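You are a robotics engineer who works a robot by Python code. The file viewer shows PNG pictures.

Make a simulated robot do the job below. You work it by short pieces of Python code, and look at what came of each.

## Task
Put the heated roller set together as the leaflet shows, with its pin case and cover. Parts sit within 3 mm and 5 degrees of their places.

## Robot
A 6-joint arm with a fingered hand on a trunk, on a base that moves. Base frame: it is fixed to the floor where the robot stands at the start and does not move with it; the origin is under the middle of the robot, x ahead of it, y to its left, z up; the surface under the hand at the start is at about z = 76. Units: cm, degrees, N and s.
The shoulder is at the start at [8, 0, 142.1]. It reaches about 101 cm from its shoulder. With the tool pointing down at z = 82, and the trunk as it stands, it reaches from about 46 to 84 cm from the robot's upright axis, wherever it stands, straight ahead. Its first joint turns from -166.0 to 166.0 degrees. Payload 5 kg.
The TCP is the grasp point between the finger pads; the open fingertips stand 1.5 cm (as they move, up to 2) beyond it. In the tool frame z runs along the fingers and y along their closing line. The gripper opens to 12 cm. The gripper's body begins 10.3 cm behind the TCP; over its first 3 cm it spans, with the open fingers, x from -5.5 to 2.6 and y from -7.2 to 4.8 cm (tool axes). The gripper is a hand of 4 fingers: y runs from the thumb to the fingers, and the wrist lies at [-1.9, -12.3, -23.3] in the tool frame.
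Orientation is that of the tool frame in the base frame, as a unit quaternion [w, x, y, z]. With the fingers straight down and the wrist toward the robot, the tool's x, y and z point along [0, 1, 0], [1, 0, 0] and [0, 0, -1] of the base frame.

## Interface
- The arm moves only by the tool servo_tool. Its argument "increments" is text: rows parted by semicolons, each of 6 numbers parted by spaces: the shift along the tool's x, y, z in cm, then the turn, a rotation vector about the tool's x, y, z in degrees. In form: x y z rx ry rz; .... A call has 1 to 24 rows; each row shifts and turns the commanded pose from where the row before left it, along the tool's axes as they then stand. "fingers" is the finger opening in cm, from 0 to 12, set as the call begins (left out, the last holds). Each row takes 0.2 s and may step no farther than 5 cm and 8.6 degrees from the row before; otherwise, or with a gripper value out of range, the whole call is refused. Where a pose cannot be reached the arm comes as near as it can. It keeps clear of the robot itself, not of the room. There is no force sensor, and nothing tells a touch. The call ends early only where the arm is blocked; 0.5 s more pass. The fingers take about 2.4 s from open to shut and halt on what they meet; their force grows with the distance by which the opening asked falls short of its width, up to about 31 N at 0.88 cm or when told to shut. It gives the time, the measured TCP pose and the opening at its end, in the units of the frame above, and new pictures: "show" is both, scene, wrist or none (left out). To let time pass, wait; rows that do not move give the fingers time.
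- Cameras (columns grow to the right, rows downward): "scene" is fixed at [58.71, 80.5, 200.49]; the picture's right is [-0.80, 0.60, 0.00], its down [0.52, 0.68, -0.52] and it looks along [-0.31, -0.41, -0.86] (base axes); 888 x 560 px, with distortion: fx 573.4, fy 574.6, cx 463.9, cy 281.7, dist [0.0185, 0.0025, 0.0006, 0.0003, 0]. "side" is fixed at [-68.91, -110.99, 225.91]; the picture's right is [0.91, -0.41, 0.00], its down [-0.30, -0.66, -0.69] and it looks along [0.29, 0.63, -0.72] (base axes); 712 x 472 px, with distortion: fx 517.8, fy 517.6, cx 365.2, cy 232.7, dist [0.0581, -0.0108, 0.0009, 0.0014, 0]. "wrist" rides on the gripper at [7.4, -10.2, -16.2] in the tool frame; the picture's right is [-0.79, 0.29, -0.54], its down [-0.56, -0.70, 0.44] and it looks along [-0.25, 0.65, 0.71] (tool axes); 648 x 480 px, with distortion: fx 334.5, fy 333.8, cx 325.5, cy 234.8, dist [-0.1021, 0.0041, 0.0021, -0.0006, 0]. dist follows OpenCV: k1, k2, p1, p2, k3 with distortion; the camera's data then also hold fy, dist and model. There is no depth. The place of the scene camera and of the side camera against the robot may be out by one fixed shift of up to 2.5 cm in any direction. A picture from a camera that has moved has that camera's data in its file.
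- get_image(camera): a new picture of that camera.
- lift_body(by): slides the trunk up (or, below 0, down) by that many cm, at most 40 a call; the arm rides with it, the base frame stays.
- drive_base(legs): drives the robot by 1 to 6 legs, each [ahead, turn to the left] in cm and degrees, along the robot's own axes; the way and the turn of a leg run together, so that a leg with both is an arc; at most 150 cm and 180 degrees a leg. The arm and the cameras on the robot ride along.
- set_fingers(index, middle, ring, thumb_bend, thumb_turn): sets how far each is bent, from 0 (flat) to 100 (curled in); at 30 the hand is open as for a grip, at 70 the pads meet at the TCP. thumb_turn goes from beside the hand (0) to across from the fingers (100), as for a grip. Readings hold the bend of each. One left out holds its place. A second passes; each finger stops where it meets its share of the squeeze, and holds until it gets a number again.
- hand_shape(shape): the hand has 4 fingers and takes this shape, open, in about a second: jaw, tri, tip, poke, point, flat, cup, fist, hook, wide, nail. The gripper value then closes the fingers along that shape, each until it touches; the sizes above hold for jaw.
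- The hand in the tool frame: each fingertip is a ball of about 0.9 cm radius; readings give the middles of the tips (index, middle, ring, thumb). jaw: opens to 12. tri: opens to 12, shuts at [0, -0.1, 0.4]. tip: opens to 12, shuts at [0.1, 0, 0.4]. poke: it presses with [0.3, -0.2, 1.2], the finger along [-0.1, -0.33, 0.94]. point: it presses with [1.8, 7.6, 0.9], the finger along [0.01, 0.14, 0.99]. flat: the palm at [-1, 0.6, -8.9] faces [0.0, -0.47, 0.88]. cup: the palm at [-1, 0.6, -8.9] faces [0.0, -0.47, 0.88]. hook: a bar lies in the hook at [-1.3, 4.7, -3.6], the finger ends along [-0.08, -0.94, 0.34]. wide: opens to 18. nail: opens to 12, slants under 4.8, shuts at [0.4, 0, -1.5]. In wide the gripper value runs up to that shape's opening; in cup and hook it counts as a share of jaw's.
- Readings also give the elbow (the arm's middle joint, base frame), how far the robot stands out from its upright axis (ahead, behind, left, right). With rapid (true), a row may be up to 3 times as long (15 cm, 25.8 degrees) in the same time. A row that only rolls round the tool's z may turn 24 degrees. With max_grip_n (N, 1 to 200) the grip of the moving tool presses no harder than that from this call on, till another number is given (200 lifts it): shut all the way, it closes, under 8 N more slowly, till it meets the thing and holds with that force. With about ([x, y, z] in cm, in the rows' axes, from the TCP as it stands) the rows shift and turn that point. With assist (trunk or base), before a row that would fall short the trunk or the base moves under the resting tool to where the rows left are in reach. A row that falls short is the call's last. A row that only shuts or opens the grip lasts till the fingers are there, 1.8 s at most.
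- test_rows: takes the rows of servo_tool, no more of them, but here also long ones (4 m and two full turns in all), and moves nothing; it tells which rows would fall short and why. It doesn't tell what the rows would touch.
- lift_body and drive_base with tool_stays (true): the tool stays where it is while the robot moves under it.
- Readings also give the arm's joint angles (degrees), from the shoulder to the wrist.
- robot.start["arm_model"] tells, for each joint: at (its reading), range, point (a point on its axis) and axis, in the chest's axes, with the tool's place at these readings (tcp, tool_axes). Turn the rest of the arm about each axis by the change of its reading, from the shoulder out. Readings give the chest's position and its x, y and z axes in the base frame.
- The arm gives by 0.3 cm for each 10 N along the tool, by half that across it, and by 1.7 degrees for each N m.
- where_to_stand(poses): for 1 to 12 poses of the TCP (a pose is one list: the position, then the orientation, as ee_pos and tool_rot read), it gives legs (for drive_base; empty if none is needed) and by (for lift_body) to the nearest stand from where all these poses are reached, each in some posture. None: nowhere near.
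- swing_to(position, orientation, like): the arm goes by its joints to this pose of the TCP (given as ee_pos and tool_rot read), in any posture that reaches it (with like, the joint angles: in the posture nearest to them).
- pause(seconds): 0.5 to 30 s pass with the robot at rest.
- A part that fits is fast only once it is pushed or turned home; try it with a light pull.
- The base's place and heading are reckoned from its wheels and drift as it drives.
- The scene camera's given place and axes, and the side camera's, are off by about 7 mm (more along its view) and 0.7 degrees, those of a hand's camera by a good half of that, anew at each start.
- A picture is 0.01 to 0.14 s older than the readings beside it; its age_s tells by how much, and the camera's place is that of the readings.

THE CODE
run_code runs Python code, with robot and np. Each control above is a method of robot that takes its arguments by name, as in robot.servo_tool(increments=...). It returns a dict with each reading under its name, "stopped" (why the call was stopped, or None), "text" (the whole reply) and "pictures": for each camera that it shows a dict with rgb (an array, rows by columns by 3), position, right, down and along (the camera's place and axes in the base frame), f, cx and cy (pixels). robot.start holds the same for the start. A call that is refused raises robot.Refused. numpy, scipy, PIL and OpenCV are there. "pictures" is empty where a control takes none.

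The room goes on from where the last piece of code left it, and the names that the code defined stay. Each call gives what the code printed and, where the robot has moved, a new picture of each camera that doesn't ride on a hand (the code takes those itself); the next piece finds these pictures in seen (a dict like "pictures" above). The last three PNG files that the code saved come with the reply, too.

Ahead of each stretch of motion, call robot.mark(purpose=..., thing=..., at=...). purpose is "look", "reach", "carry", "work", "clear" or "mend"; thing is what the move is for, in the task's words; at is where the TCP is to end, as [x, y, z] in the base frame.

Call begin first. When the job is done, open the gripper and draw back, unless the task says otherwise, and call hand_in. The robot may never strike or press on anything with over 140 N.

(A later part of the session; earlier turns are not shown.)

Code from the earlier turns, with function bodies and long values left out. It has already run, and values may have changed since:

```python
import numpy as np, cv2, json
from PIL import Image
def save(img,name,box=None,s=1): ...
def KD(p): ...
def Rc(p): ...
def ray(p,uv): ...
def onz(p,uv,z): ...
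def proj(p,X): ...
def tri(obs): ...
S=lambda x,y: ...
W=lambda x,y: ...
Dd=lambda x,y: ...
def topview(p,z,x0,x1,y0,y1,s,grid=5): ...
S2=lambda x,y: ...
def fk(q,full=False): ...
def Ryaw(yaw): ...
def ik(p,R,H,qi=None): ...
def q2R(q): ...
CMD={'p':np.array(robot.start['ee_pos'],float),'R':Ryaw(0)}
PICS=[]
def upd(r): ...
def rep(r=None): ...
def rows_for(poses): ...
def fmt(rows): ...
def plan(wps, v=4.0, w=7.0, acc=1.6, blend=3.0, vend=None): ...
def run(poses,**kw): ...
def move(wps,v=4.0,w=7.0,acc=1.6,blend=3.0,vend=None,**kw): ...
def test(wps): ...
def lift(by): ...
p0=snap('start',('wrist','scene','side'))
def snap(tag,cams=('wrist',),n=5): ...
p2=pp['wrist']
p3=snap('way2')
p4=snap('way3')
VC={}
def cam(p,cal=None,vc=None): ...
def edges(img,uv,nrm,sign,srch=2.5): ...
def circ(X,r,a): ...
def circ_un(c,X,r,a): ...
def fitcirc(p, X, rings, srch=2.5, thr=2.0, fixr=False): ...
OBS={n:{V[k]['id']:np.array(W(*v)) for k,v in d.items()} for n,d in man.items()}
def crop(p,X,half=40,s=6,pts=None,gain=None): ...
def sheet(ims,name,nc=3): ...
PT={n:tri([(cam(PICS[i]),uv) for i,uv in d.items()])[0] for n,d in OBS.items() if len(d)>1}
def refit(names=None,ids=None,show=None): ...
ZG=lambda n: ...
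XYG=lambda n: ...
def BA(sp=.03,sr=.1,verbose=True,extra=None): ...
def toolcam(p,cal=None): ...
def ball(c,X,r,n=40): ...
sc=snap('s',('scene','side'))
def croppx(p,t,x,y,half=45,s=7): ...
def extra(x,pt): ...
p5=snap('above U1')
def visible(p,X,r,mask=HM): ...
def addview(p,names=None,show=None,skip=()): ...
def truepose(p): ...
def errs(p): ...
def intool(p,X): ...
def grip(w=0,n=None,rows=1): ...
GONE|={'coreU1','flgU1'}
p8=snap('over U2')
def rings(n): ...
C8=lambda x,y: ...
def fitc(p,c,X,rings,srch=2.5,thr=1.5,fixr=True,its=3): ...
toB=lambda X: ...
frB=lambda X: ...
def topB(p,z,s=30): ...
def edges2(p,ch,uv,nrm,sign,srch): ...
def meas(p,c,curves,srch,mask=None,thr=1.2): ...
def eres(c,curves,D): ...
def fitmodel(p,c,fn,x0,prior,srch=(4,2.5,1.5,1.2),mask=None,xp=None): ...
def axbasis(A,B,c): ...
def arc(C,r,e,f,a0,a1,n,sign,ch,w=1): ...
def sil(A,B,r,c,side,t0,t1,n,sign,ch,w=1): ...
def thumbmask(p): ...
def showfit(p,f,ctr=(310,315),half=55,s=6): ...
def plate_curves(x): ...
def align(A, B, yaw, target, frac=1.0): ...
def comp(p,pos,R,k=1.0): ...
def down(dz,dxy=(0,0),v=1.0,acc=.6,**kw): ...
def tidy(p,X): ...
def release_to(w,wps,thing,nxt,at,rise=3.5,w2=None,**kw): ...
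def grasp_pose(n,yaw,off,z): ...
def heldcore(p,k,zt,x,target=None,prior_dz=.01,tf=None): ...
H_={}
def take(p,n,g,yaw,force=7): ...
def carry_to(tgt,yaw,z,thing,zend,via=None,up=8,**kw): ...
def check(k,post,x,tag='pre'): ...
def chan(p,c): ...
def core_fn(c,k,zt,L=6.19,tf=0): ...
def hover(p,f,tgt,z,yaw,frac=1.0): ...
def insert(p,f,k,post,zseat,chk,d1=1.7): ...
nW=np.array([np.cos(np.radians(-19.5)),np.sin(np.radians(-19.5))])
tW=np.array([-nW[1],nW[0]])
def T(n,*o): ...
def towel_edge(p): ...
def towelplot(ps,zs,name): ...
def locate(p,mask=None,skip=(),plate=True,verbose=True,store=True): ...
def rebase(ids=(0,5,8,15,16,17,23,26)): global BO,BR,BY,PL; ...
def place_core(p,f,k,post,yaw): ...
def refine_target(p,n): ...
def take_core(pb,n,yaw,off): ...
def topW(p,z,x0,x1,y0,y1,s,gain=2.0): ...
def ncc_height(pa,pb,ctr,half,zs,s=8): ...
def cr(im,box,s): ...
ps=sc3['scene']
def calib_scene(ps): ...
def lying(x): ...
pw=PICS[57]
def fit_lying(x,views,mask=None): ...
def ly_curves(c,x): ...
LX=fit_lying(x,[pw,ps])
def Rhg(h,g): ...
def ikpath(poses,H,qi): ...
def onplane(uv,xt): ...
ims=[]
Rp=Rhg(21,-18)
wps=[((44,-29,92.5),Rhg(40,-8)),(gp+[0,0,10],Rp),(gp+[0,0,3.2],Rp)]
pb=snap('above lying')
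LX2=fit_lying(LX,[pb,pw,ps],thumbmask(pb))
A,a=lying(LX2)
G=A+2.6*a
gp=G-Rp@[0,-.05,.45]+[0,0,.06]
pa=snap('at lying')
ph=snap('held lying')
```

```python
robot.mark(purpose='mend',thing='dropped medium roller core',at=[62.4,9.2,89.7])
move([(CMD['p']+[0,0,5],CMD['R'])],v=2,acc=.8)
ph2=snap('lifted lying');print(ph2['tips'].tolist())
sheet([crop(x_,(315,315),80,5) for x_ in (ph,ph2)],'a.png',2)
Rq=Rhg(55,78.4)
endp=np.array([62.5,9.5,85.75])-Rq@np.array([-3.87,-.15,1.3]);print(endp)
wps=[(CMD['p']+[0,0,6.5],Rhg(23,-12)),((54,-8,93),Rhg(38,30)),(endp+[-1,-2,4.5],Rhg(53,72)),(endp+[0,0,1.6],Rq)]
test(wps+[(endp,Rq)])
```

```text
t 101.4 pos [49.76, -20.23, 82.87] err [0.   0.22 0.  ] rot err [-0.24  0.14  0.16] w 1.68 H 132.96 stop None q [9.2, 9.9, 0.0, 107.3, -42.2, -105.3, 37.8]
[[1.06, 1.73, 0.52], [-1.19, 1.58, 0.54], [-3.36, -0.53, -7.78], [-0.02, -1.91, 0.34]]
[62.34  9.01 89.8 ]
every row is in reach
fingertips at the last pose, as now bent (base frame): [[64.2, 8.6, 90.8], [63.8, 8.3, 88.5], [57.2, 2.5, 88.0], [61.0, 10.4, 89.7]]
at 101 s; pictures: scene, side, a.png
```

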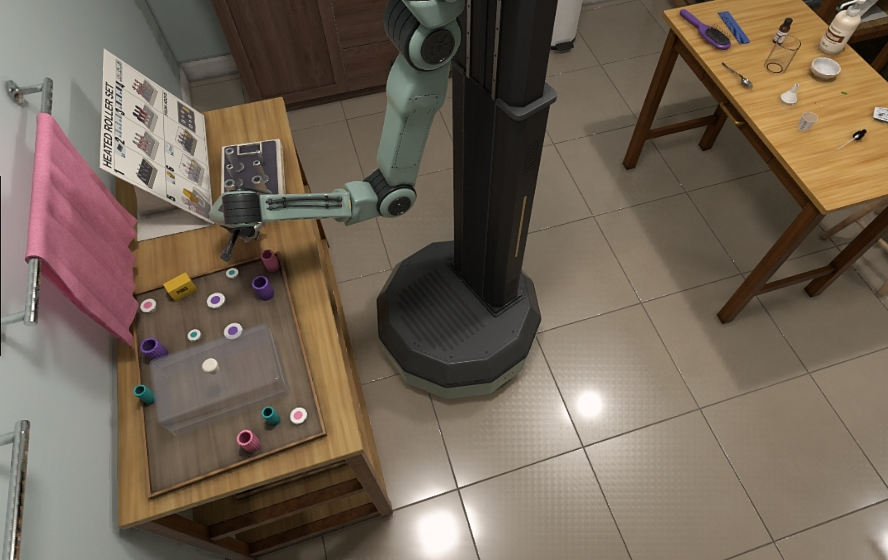

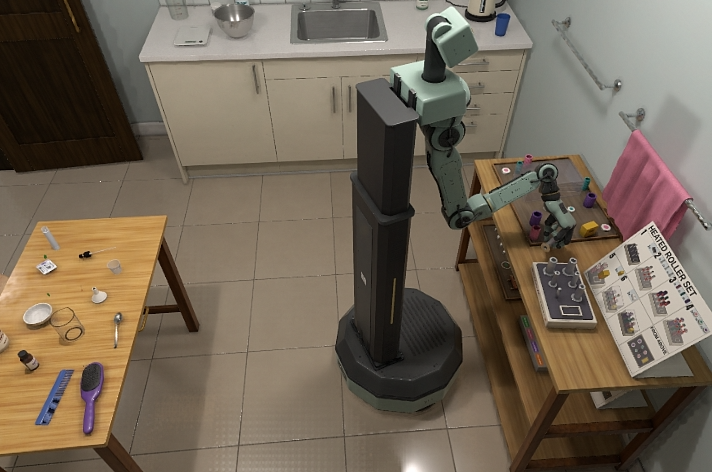

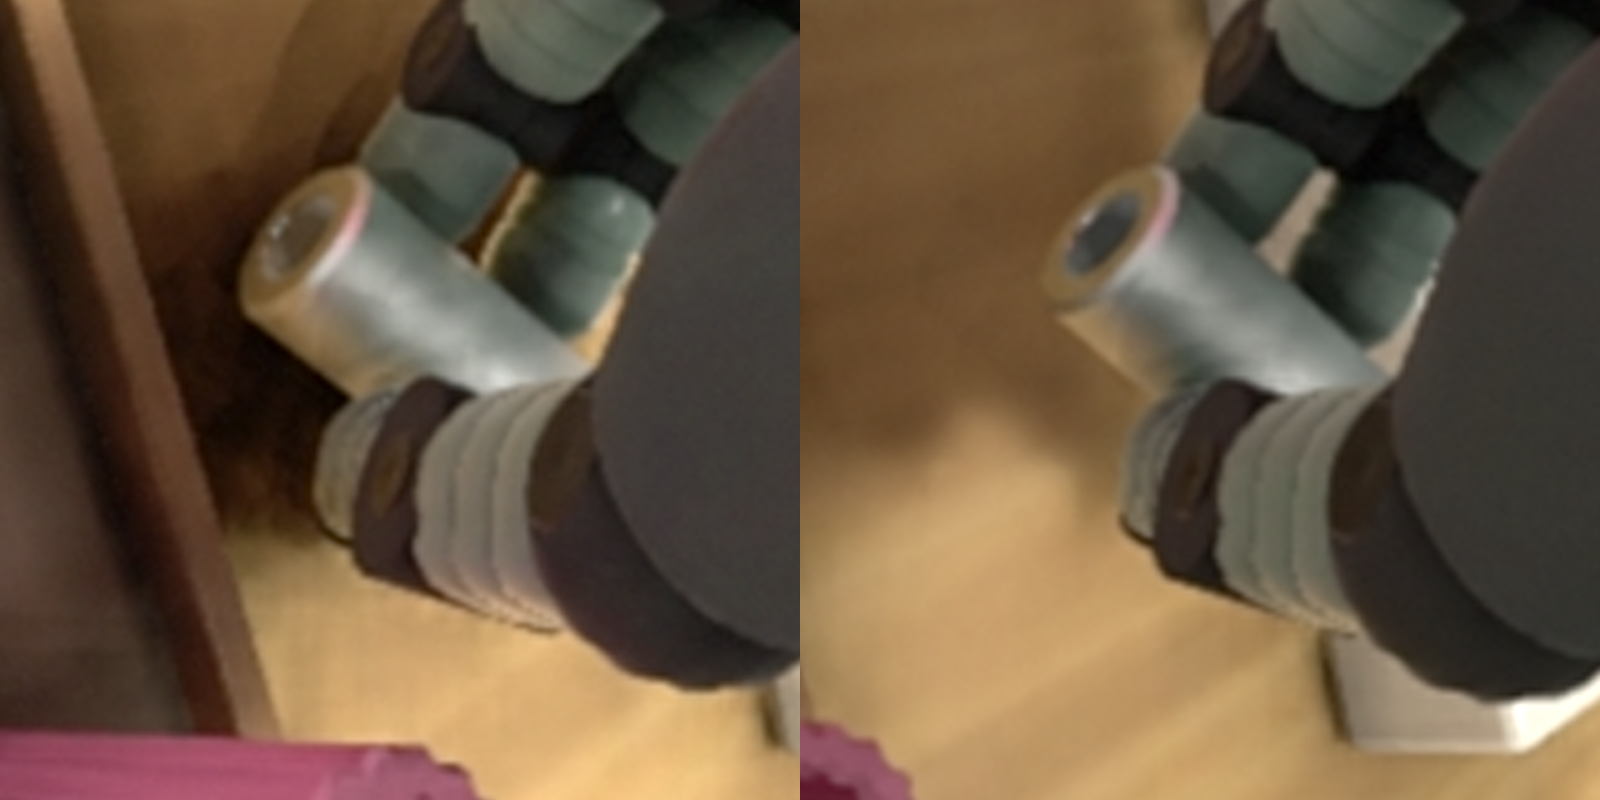

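```python
move(wps,blend=4,v=3.5,w=7)
ph3=snap('upright',('wrist','scene','side'));locate(ph3['wrist'],plate=False);print(ph3['wrist']['tips'].tolist())
a_,R_=truepose(ph3['wrist']);At=a_+R_@[2.54,-.12,-.02];Bt=a_+R_@[-3.87,-.12,1.3];print(At,Bt)
c=cam(ph3['scene']);t_=np.linspace(0,6.28,24)
sheet([crop(ph3['wrist'],(315,315),80,5),crop(ph3['scene'],(At+Bt)/2,40,10,[[],np.vstack([proj(c,circ(At,1.06,t_)),proj(c,circ(Bt,1.77,t_))])])],'a.png',2)
```

```text
t 105.4 pos [62.4, 9.05, 91.41] err [0.06 0.04 0.01] rot err [0.17 0.02 0.01] w 1.61 H 132.96 stop None q [5.5, -9.7, 0.0, 109.5, 50.9, -29.7, 32.3]
view 64 vc [ 0.08  0.03 -0.07  0.1   0.02  0.  ] sd [0.03 0.05 0.03] plate n 0 rms 0.00 capP1[-0.  0.] slvP2[0.  0.1] slvT2[ 0.  -0.1]
  true-cmd [ 0.09  0.07 -0.08] [ 0.11 -0.01  0.13]
[[1.2, 1.49, 0.52], [-1.05, 1.5, 0.42], [-3.36, -0.53, -7.78], [-0.02, -1.91, 0.34]]
[62.61  9.55 93.81] [62.61  9.56 87.27]
at 105 s; pictures: scene, side, a.png
```

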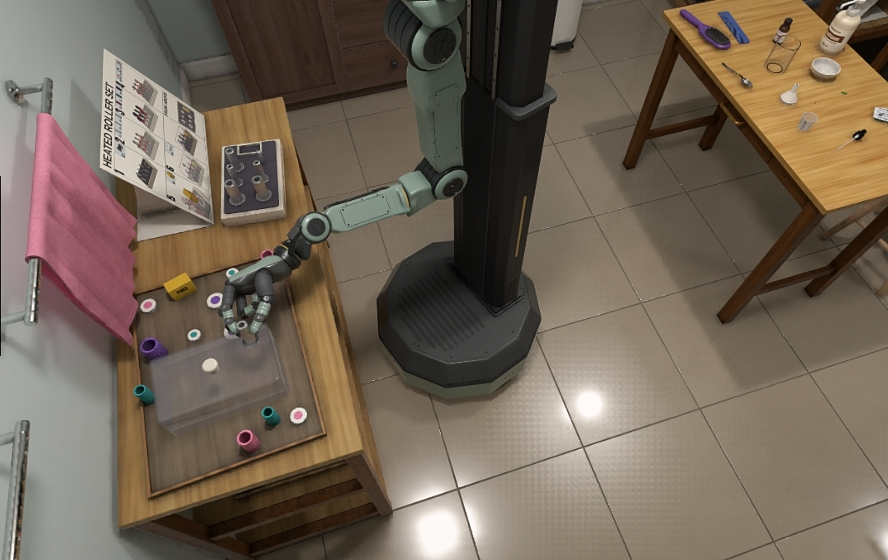

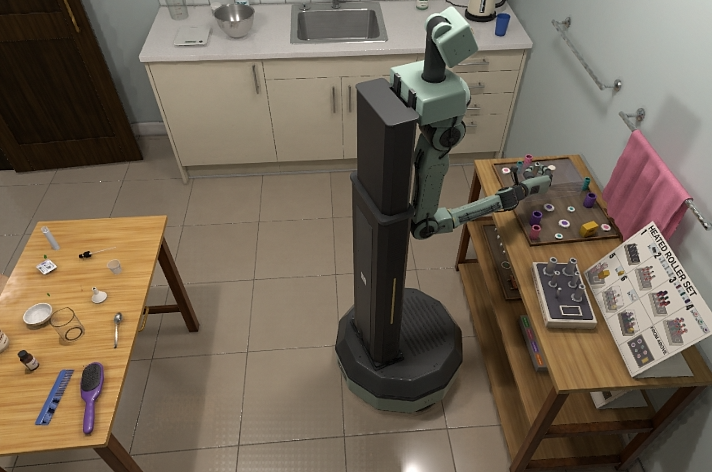

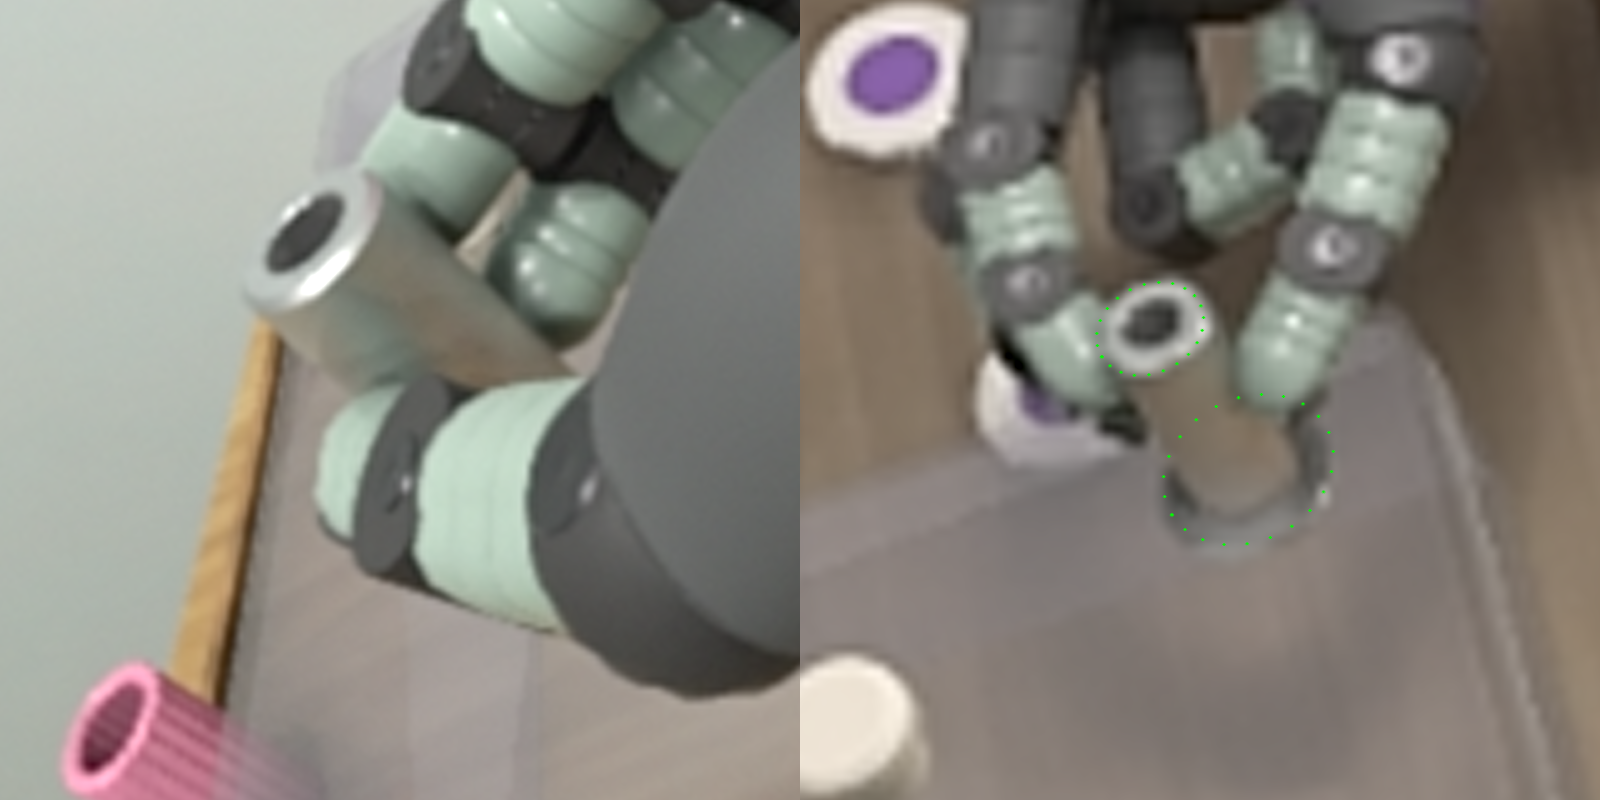

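```python
down(1.48,v=.6,acc=.4)
r=upd(robot.servo_tool(increments='0 0 0 0 0 0',fingers=4.3));rep()
pr=snap('stood',('wrist','scene'));c=cam(pr['scene'])
ff=fitc(pr['scene'],c,np.r_[At[:2],92.3],[(.61,1,'L',None),(1.02,-1,'L',None)],srch=1.5);print(ff['X'],ff['rms'])
sheet([crop(pr['wrist'],(315,315),80,5),crop(pr['scene'],np.r_[At[:2],89],40,10,[ff['E'],np.vstack([proj(c,circ(np.r_[At[:2],86.1],1.77,t_))])])],'a.png',2)
```

```text
t 106.5 pos [62.34, 8.96, 89.84] err [ 0.   -0.05 -0.08] rot err [-0.01  0.02  0.06] w 1.61 H 132.96 stop None q [5.4, -9.8, 0.0, 107.2, 54.1, -28.2, 28.5]
t 108.2 pos [62.32, 8.97, 89.86] err [-0.02 -0.04 -0.06] rot err [-0.01  0.02  0.06] w 4.13 H 132.96 stop None q [5.4, -9.8, 0.0, 107.3, 54.0, -28.3, 28.6]
[62.65  9.9  92.3 ] 0.08070313836157625
at 108 s; pictures: scene, side, a.png
```

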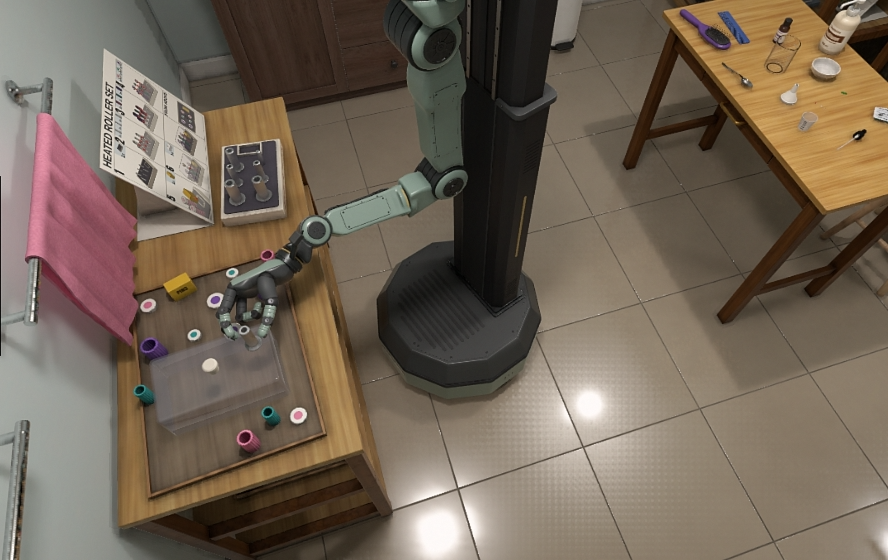

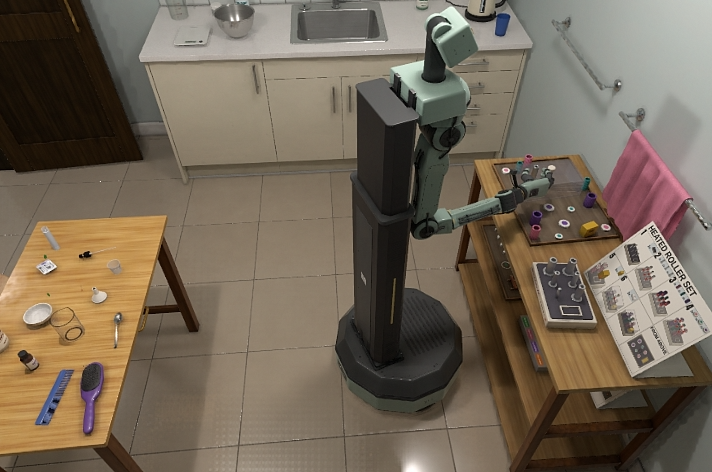

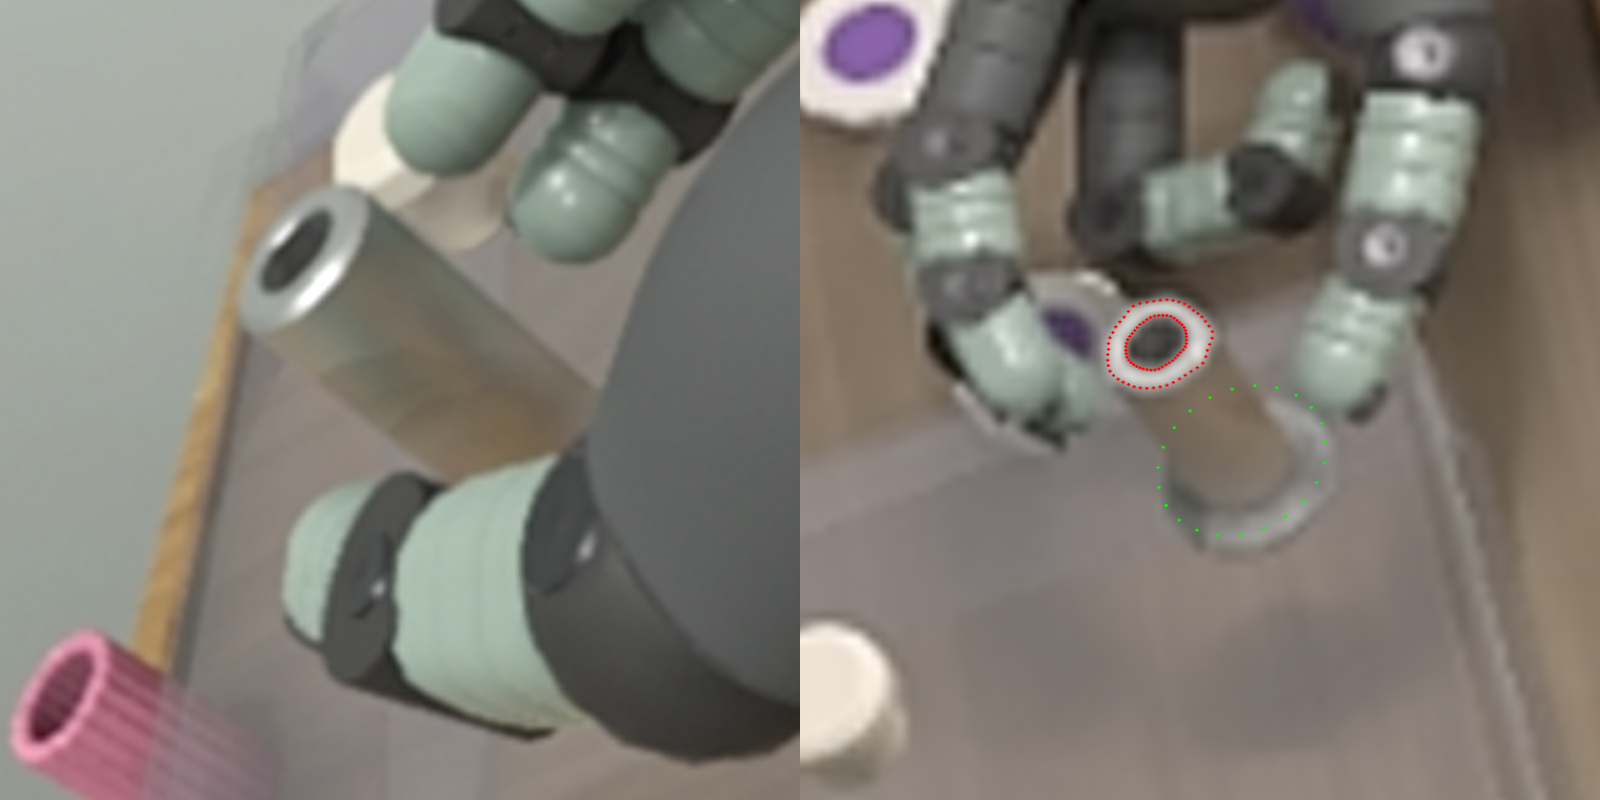

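```python
locate(pr['wrist'],plate=False)
X,e=tri([(cam(pr['wrist']),np.array([235+298/5,235+258/5])),(c,ff['uv'])]);print(X,e)
PT['coreP3']=X.copy();PT['flgP3']=X-[0,0,6.2];OBS['coreP3']={};OBS['flgP3']={}
g=grasp_pose('coreP3',-28,(.03,.0),X[2]-1.1)
wps=[(np.r_[X[:2]+[-.1,-.3],91.5],Rhg(57,50)),(g+[0,0,2.4],-28)]
test(wps)
robot.mark(purpose='mend',thing='medium roller core',at=tidy(0,g))
move(wps,v=3,w=8,acc=1.4,fingers=3.4+.6)
pb=snap('above P3',('wrist','scene'));locate(pb['wrist'],plate=False,skip=['coreP3'])
pw=pb['wrist'];fw=fitc(pw,cam(pw),PT['coreP3'],[(.61,1,'log',None),(1.06,-1,'log',(180,80),-.15)],srch=4);ff2=fitc(pw,cam(pw),PT['flgP3'],[(1.77,-1,'B',(180,100))],srch=4)
X2,e=tri([(cam(pr['wrist']),np.array([235+298/5,235+258/5])),(c,ff['uv']),(cam(pw),fw['uv'])]);print(X2,e,fw['X'],ff2['X'])
Image.fromarray(crop(pw,(305,315),70,6,[np.vstack([fw['E'],ff2['E']])])).save('a.png')
```

```text
view 67 vc [ 0.03  0.02 -0.17 -0.04  0.03  0.05] sd [0.03 0.05 0.03] plate n 0 rms 0.00 capP1[-0.  0.] slvP2[0.1 0.1] slvT2[-0.1 -0. ]
  true-cmd [ 0.07  0.11 -0.07] [0.01 0.03 0.07]
[62.63  9.83 92.12] [array([ 0.1, -0.7]), array([0.2, 0.1])]
every row is in reach
fingertips at the last pose, as now bent (base frame): [[65.9, 9.4, 92.9], [64.8, 7.5, 92.9], [60.4, 7.3, 100.0], [59.8, 11.4, 93.0]]
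t 110.9 pos [62.68, 9.78, 93.3] err [ 0.06 -0.02 -0.12] rot err [-0.1  -0.06 -0.41] w 3.92 H 132.96 stop None q [-18.1, 20.5, 0.0, 113.1, -26.9, -104.5, 32.9]
view 69 vc [ 0.07  0.08  0.05  0.01  0.02 -0.09] sd [0.02 0.02 0.02] plate n 0 rms 0.00 slvU1[0.2 0.2] slvP1[-0.  0.] slvT1[-0.2 -0. ] knob[-0.3  0.1] slvP2[-0.1 -0. ] slvT2[ 0.2 -0.1] capP2[ 0. -0.]
  true-cmd [0.05 0.11 0.01] [-0.1   0.04 -0.45]
[62.65  9.83 92.13] [array([ 0., -1.]), array([0.1, 0.1]), array([-0.3,  0.5])] [62.69  9.8  92.12] [62.69  9.95 85.92]
at 111 s; pictures: scene, side, a.png
```

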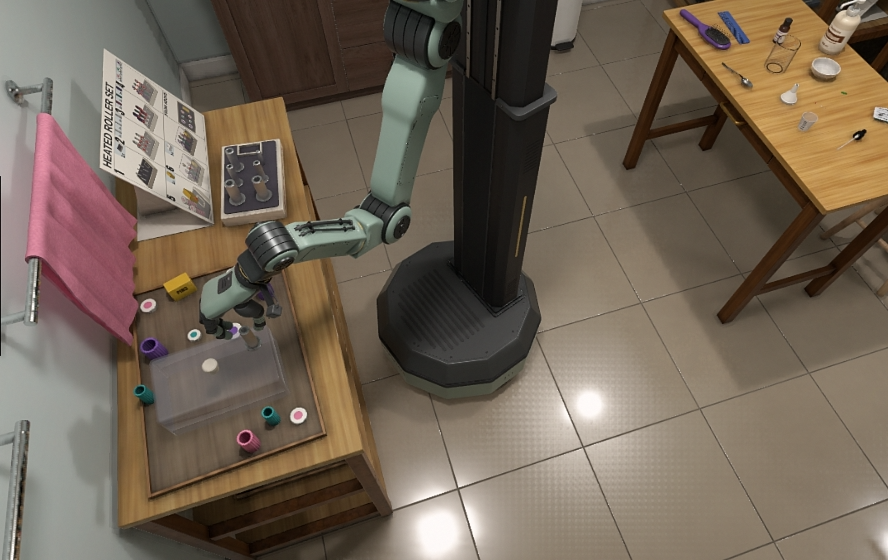

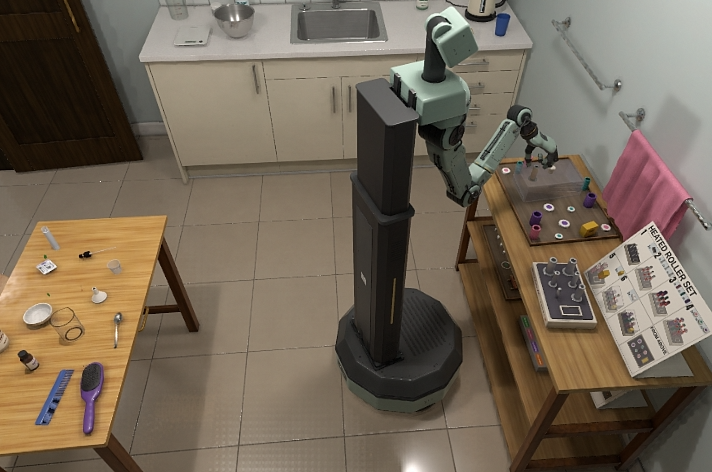

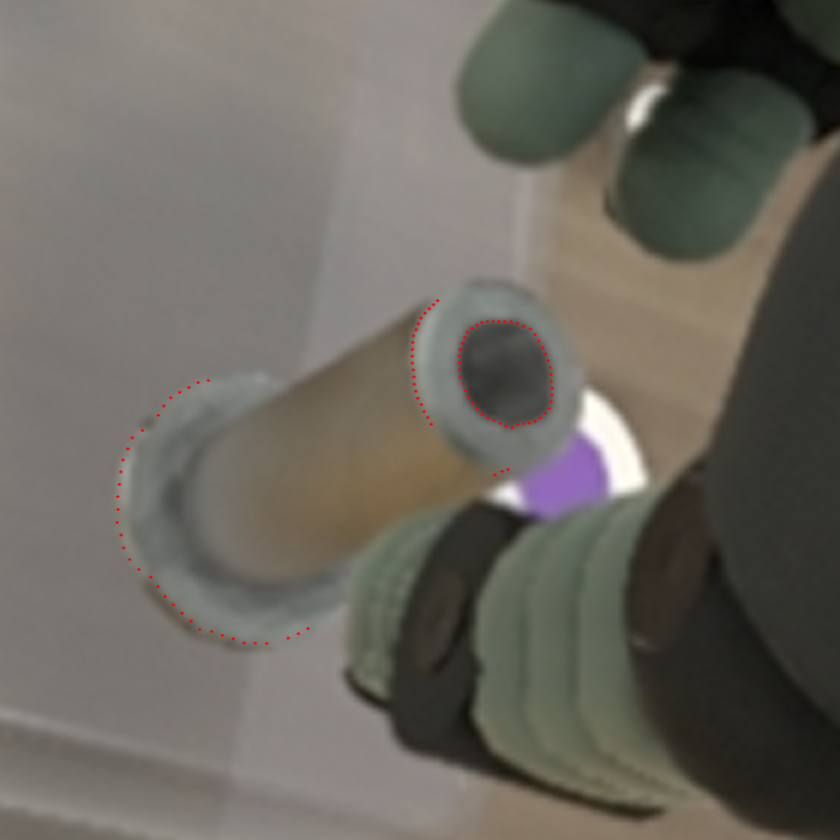

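```python
def take(p,n,g,yaw,w,force=12,R=None,plate=False):
    pos,R=comp(p,g,Ryaw(yaw) if R is None else R)
    move([(pos,R)],v=1.6,acc=.8,blend=1)
    a=snap('at '+n);locate(a,skip=[n],plate=plate);t=intool(a,PT[n]);print('in tool',t)
    H_['pre']=a;H_['zt']=t[2];H_['t']=t
    if np.abs(t[:2]).max()>.45: raise Exception('off centre')
    grip(w,force);GONE.add(n);GONE.add(n.replace('core','flg'))
    H_['held']=snap('held '+n);VC[H_['held']['id']]=VC[a['id']]
    return H_['held']
PT['coreP3']=np.r_[62.68,9.81,92.13];g=grasp_pose('coreP3',-28,(.03,.0),92.13-1.1)
h=take(pw,'coreP3',g,-28,1.0)
f0=heldcore(H_['pre'],'P',H_['zt'],np.r_[H_['t'][:2],H_['t'][:2],0]);f=heldcore(h,'P',H_['zt'],f0['x'])
sheet([showfit(H_['pre'],f0),showfit(h,f)],'b.png',2)
assert np.abs(f['x'][:4]).max()<.4 and h['gw']>1.1
carry_to(PT['postP1']+[-.0,-.1,0],-30,(95.5,92.8),'medium roller core',86.0,via=[((48,-22,95.3),-29)],up=4,v=4.2,blend=3)
p,f=check('P','postP1',f['x']);print(p['tips'].tolist())
sheet([showfit(p,f),crop(p,(290,360),110,3)],'a.png',2)
```

```text
t 111.8 pos [62.6, 9.62, 91.09] err [-0.02 -0.05  0.07] rot err [-0.26  0.07 -0.34] w 3.92 H 132.96 stop None q [-17.8, 18.3, 0.0, 111.6, -26.1, -101.1, 33.9]
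view 71 vc [-0.01  0.04 -0.05  0.08  0.04 -0.06] sd [0.01 0.02 0.02] plate n 0 rms 0.00 capT1[-0.  0.] slvU1[0.2 0.2] slvP1[-0.  0.] slvT1[-0.1  0. ] knob[-0.2 -0. ] slvP2[-0.1 -0.1] slvT2[ 0.  -0.1] capP2[0.1 0. ]
  true-cmd [-0.03  0.07  0.01] [-0.22  0.25 -0.39]
in tool [ 0.1   0.05 -1.1 ]
t 113.3 pos [62.6, 9.61, 91.09] err [-0.02 -0.06  0.07] rot err [-0.26  0.07 -0.34] w 1.5 H 132.96 stop None q [-17.8, 18.3, 0.0, 111.7, -26.1, -101.1, 33.9]
[[1.11, 1.59, 0.47], [-1.1, 1.56, 0.38], [-3.3, -0.8, -7.15], [-0.02, -1.62, 0.32]]
held [0.1  0.06 0.25 0.05 0.  ] rms 0.22 [45, 15, 27, 20, 14]
held [0.06 0.33 0.19 0.11 0.  ] rms 0.17 [44, 13, 50, 20, 0]
t 117.4 pos [35.96, -40.65, 92.89] err [-0.09  0.09  0.09] rot err [0. 0. 0.] w 1.44 H 132.86 stop None q [65.6, 13.9, 0.0, 122.6, 21.1, -104.1, -24.4]
view 73 vc [-0.01  0.01 -0.08  0.21 -0.1   0.06] sd [0.01 0.04 0.05] plate n 96 rms 0.10 capP1[ 0.1 -0.1]
  true-cmd [-0.08  0.02  0.07] [0.21 0.06 0.12]
held [0.15 0.33 0.16 0.02 0.  ] rms 0.29 [45, 16, 58, 19, 0] top [ 0.28 -0.11 93.98] bottom [-0.02  0.08 87.18]
[[1.23, 1.6, 0.46], [-1.1, 1.56, 0.38], [-3.28, -0.51, -7.64], [-0.02, -1.62, 0.32]]
at 117 s; pictures: scene, side, b.png, a.png
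```

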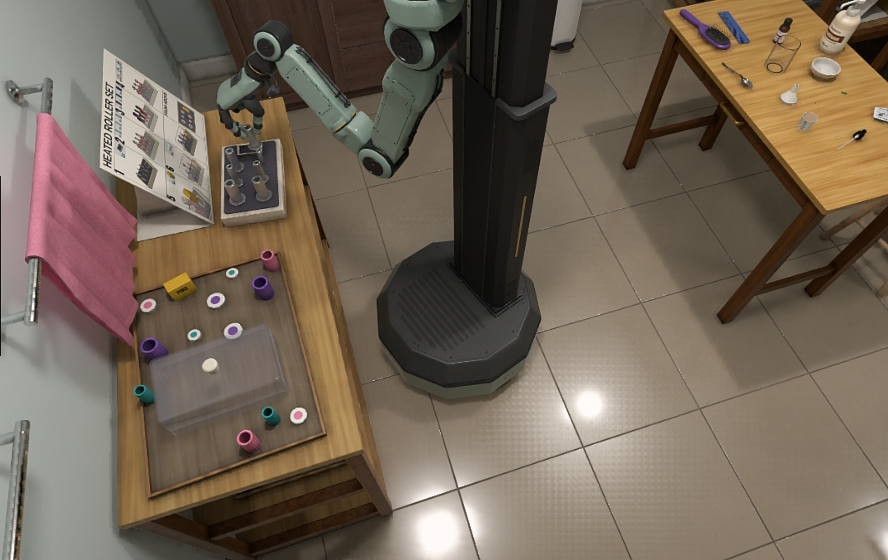

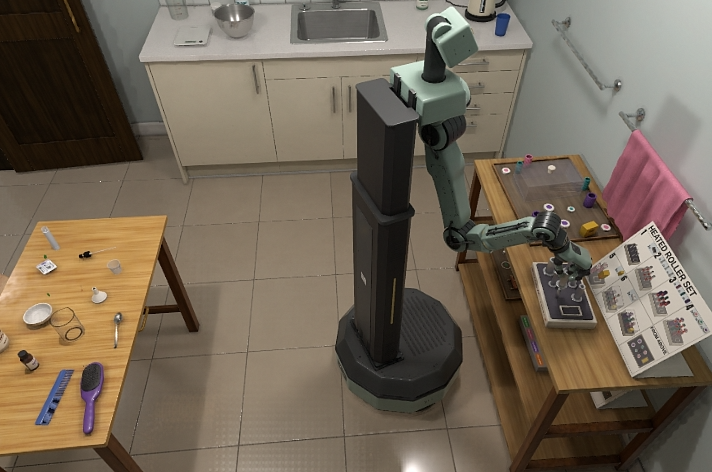

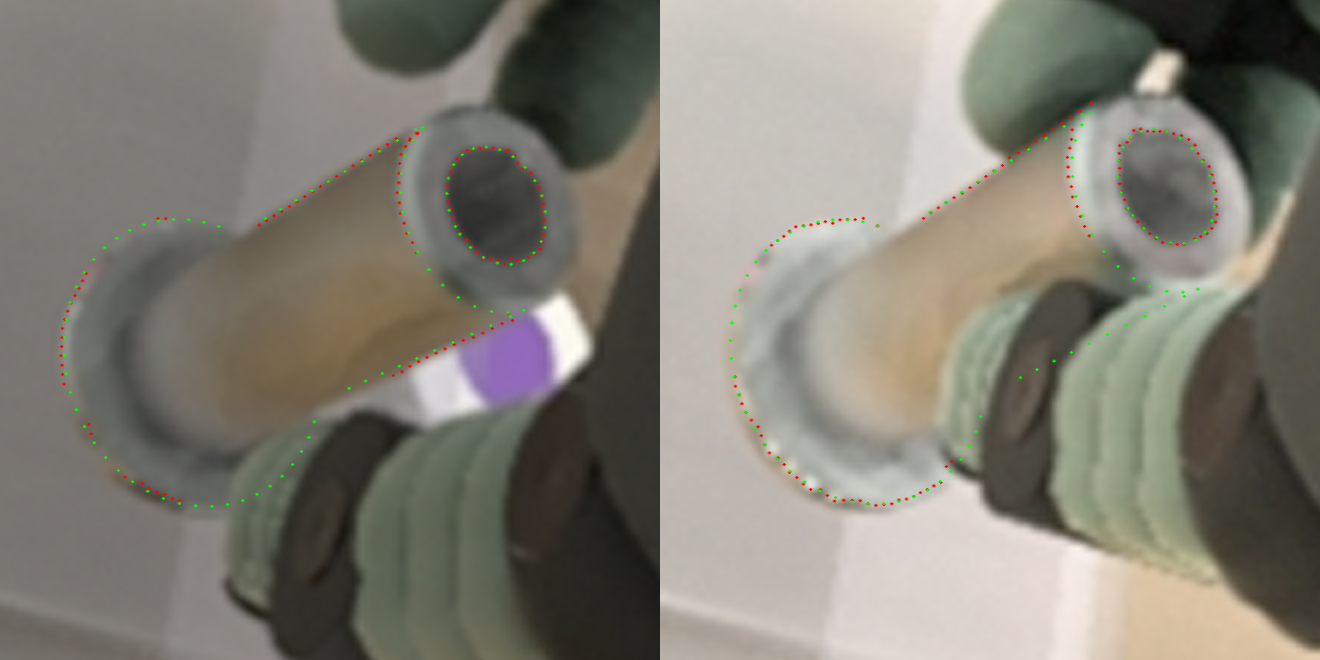

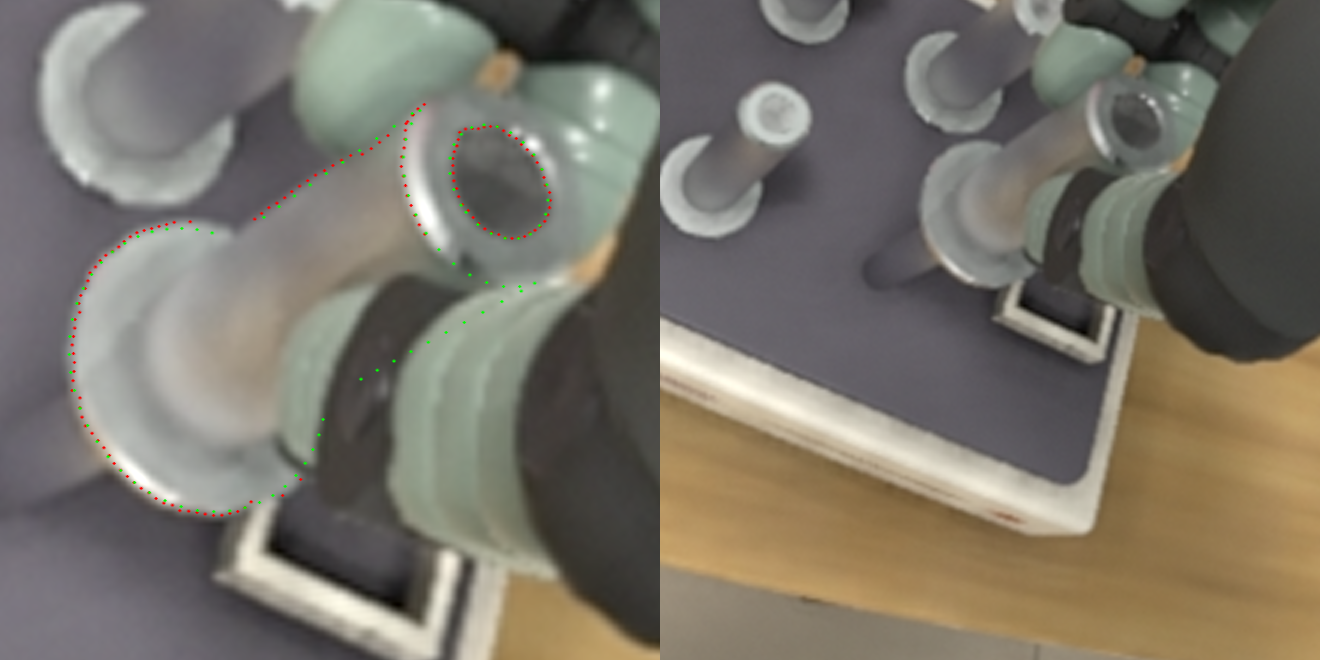

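```python
p,f=place_core(p,f,'P','postP1',-30)
```

```text
t 118.5 pos [35.79, -40.51, 91.71] err [-0.04  0.15  0.09] rot err [-0.23 -0.15  0.11] w 1.49 H 132.86 stop None q [66.9, 10.5, 0.0, 123.4, 22.8, -98.9, -26.3]
view 74 vc [ 0.13  0.03 -0.11  0.13 -0.06  0.15] sd [0.01 0.03 0.05] plate n 92 rms 0.13 capP1[ 0.1 -0.1]
  true-cmd [-0.1   0.02  0.02] [-0.08  0.01  0.21]
held [0.13 0.32 0.12 0.02 0.  ] rms 0.25 [45, 16, 56, 19, 0] top [-0.04 -0.01 92.75] bottom [-0.03 -0.06 85.94]
t 119.7 pos [35.93, -40.43, 90.15] err [0.08 0.17 0.23] rot err [-0.23 -0.15  0.11] w 1.49 H 132.86 stop None q [66.6, 9.1, 0.0, 122.1, 22.5, -96.3, -27.2]
view 75 vc [ 0.06 -0.05 -0.13 -0.02  0.31  0.19] sd [0.02 0.02 0.04] plate n 91 rms 0.08 
  true-cmd [0.05 0.09 0.16] [-0.2   0.33  0.3 ]
held [ 0.15  0.34  0.06 -0.02  0.  ] rms 0.26 [45, 16, 59, 19, 0] top [ 0.18  0.13 91.19] bottom [ 0.05  0.01 84.38]
t 121.2 pos [35.63, -40.49, 86.24] err [-0.1   0.2   0.29] rot err [-0.23 -0.15  0.11] w 1.55 H 132.86 stop None q [66.9, 6.0, 0.0, 118.3, 22.5, -90.1, -30.0]
view 76 vc [ 0.05 -0.04 -0.22 -0.03  0.07  0.14] sd [0.02 0.02 0.05] plate n 82 rms 0.05 
  true-cmd [0.07 0.15 0.02] [-0.35 -0.07  0.23]
held [0.12 0.4  0.09 0.11 0.  ] rms 0.21 [43, 16, 65, 15, 0] top [ 0.1   0.04 87.09] bottom [ 0.11 -0.07 80.28]
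at 121 s; pictures: scene, side, a.png
```

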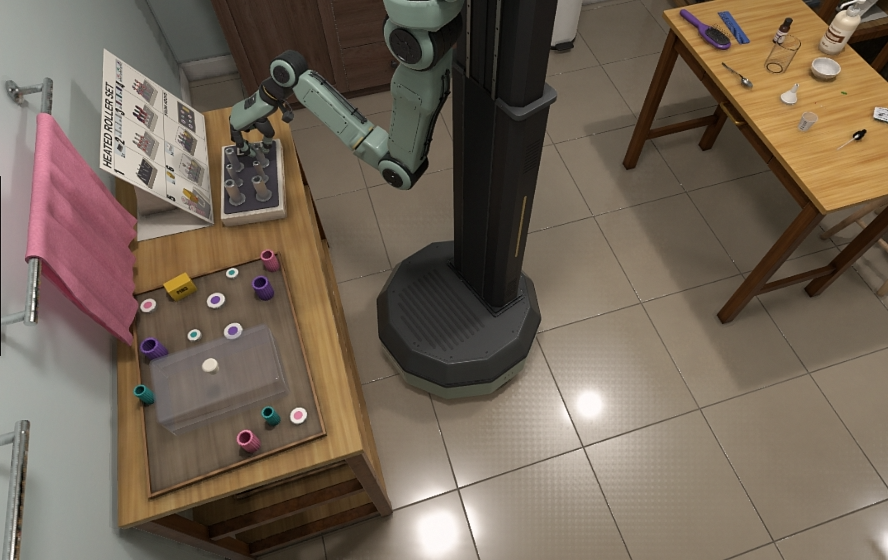

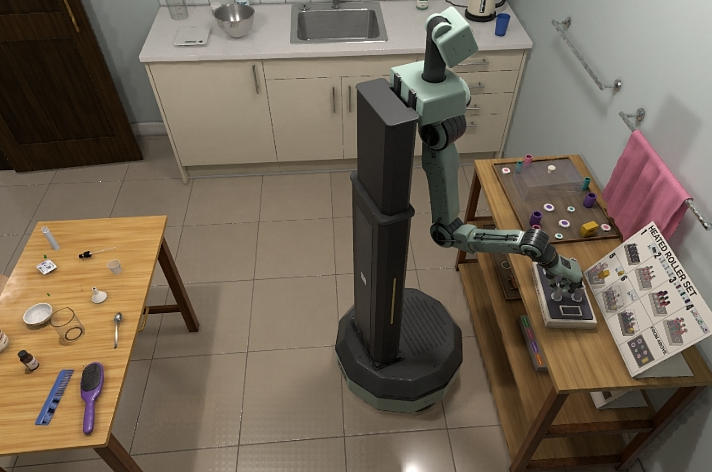

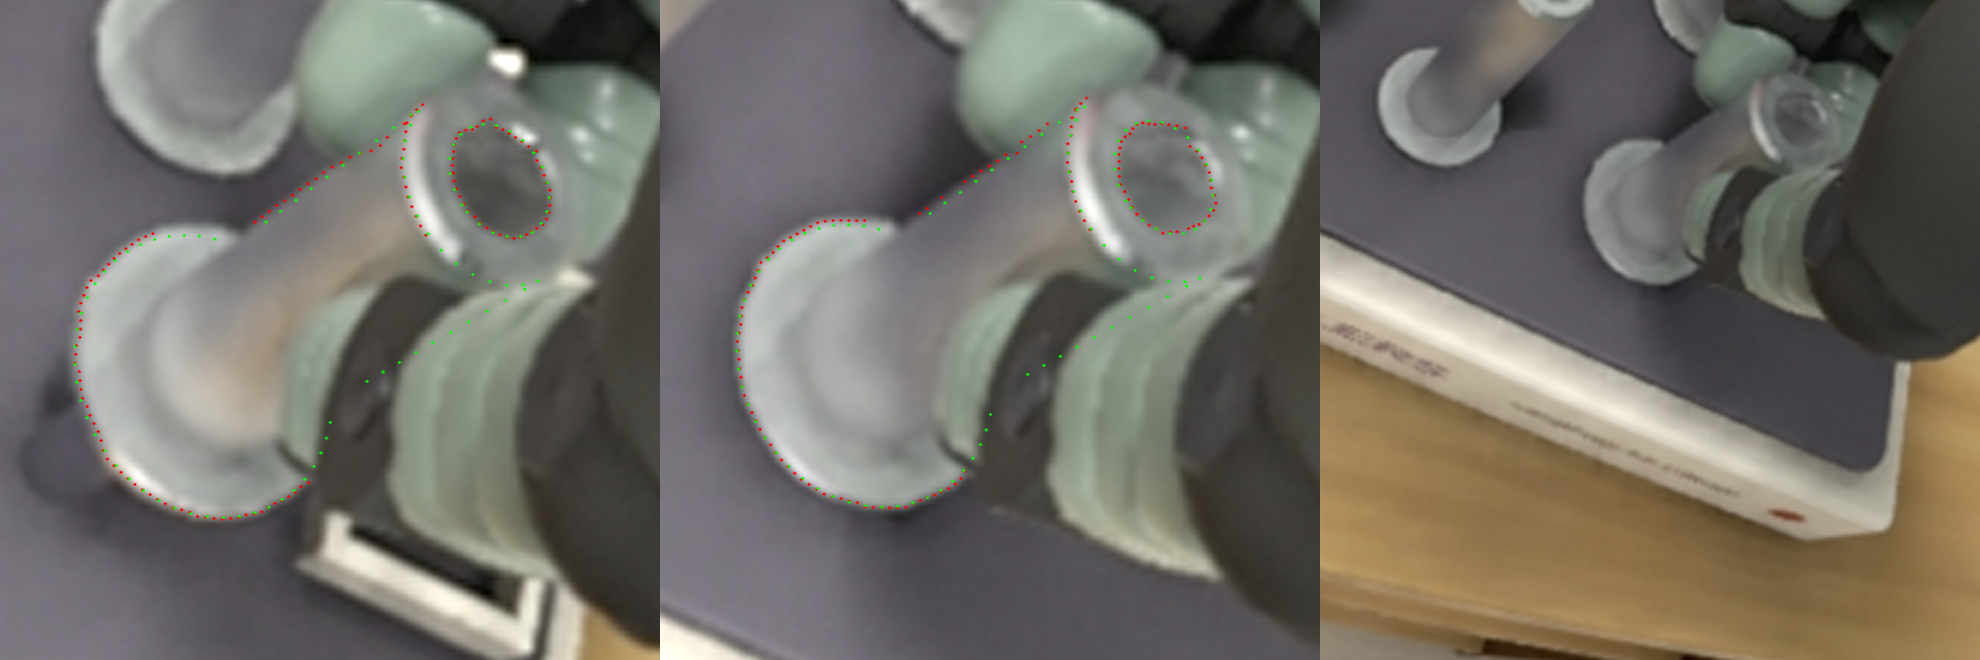

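```python
def jp(pw_,ps_,ctr,uv,xt):
    c=cam(ps_);a_,R_=truepose(pw_);u0=proj(c,ctr)[0]-40+np.array([uv[0]-800,uv[1]])/10
    d=ray(c,u0)[0];o=R_.T@(c['position']-a_);d=R_.T@d;return (o+d*(xt-o[0])/d[0]).round(2)
for nm,pw_,ps_,ctr,pts in (('w1.6',ph3['wrist'],ph3['scene'],(At+Bt)/2,[('ix tip',(1090,370),1.1),('dip',(1028,280),1.8),('pip',(990,140),1.9),('th tip',(1275,370),0),('j1',(1332,245),.9),('j2',(1405,58),1.2),('j1 out',(1385,255),0),('j2 out',(1482,85),0),('pip out',(942,140),1.1),('dip out',(978,295),1.1)]),
   ('w4.1',pr['wrist'],pr['scene'],np.r_[At[:2],89],[('ix tip',(1020,385),1.1),('dip',(960,285),1.8),('pip',(940,142),1.9),('th tip',(1342,375),0),('j1',(1385,243),.9),('j2',(1425,52),1.2),('j1 out',(1450,255),0),('j2 out',(1500,70),0),('pip out',(890,150),1.1),('dip out',(915,300),1.1),('rpip',(1105,215),-2.6),('rdip',(1265,180),-2.6),('rtip',(1295,90),-3.3)])):
    print(nm,pw_['tips'].tolist())
    for n,uv,xt in pts: print('  ',n,jp(pw_,ps_,ctr,uv,xt))
save(pr['scene']['rgb'],'a.png',(200,195,350,360),7)
save(PICS[54]['rgb'],'b.png',s=1)
# wall from table edge, rail mount
Vg=cam(PICS[54]);Vh=cam(PICS[28])
print('table far corner',onz(Vg,W(458,370),76.15),onz(Vg,W(458,370),76.15)[0,:2]@nW,[onz(Vh,W(*u),76.15)[0,:2]@nW for u in ((0,326),(330,362))])
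Sc=cam(ps);Va,Vb,Vc,Vd,Ve,Vf=[cam(x) for x in (p0['wrist'],p2,p3,p4,p5,p8)]
T('mount R',(Vb,(1187,210)),(Vf,(1143,38)),(Va,(1216,303)),(Sc,(14,92)))
T('towel TL',(Vd,(1238,147)),(Sc,(29,256)))
T('towel BL',(Va,(386,122)),(Vc,(565,270)),(Vh,(329,389)),(Vg,(1035,850)))
T('rail L end',(Sc,(32,322)),(cam(sc['side']),(540+487/6,90+140/6)))
T('rail R end',(Sc,(47,80)),(Vf,(1185,127)),(Vb,(1226,294)))
print('towel left edge',[ (lambda X:(round(X[:2]@tW,1),round(X[2],1)))((lambda o,d:o+d*(82.5-o[:2]@nW)/(d[:2]@nW))(Vh['position'],ray(Vh,W(*u))[0])) for u in ((329,389),(410,225),(497,0))])
```

```text
w1.6 [[1.2, 1.49, 0.52], [-1.05, 1.5, 0.42], [-3.36, -0.53, -7.78], [-0.02, -1.91, 0.34]]
   ix tip [1.1  1.54 0.41]
   dip [ 1.8   2.71 -1.36]
   pip [ 1.9   3.74 -4.37]
   th tip [ 0.   -1.84  0.24]
   j1 [ 0.9  -3.1  -2.15]
   j2 [ 1.2  -4.4  -6.09]
   j1 out [ 0.   -3.91 -2.16]
   j2 out [ 0.   -5.66 -5.84]
   pip out [ 1.1   5.04 -4.67]
   dip out [ 1.1   3.97 -1.28]
w4.1 [[1.18, 3.08, 0.54], [-1.05, 2.94, 0.58], [-3.33, -0.85, -6.55], [-0.04, -3.09, 0.43]]
   ix tip [1.1  2.98 0.66]
   dip [ 1.8   4.15 -1.34]
   pip [ 1.9   4.83 -4.43]
   th tip [ 0.   -3.25  0.39]
   j1 [ 0.9  -4.21 -2.19]
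   j2 [ 1.2  -4.84 -6.28]
   j1 out [ 0.   -5.31 -2.14]
   j2 out [ 0.   -6.07 -6.22]
   pip out [ 1.1   6.17 -4.55]
   dip out [ 1.1   5.32 -1.25]
   rpip [-2.6   2.95 -4.08]
   rdip [-2.6  -0.4  -4.75]
   rtip [-3.3  -0.65 -7.01]
table far corner [[101.48  23.79  76.15]] 87.72076714746787 [np.float64(87.75723184356231), np.float64(87.69463660615506)]
mount R [ 74.57 -54.51 115.4 ] n 88.5 t -26.5 [array([ 1.2, -0.8]), array([-3.7,  0.6]), array([-2.5, -0. ]), array([-0.4, -2.5])]
towel TL [ 84.59  -9.73 115.82] n 83.0 t 19.1 [array([-0.9, -0.2]), array([-0.1, -0.4])]
towel BL [84.42 -7.58 82.92] n 82.1 t 21.0 [array([0.2, 0.4]), array([-0.6,  0. ]), array([-0.5, -3.1]), array([0. , 1.6])]
rail L end [ 88.11   3.17 115.12] n 82.0 t 32.4 [array([1.3, 0.2]), array([ 0.5, -0.2])]
rail R end [ 68.29 -55.23 114.42] n 82.8 t -29.3 [array([ 0. , -0.4]), array([-0.7, -0.1]), array([-0.1, -0.1])]
towel left edge [(np.float64(20.8), np.float64(82.0)), (np.float64(20.4), np.float64(89.8)), (np.float64(20.6), np.float64(95.8))]
at 121 s; pictures: a.png, b.png
```

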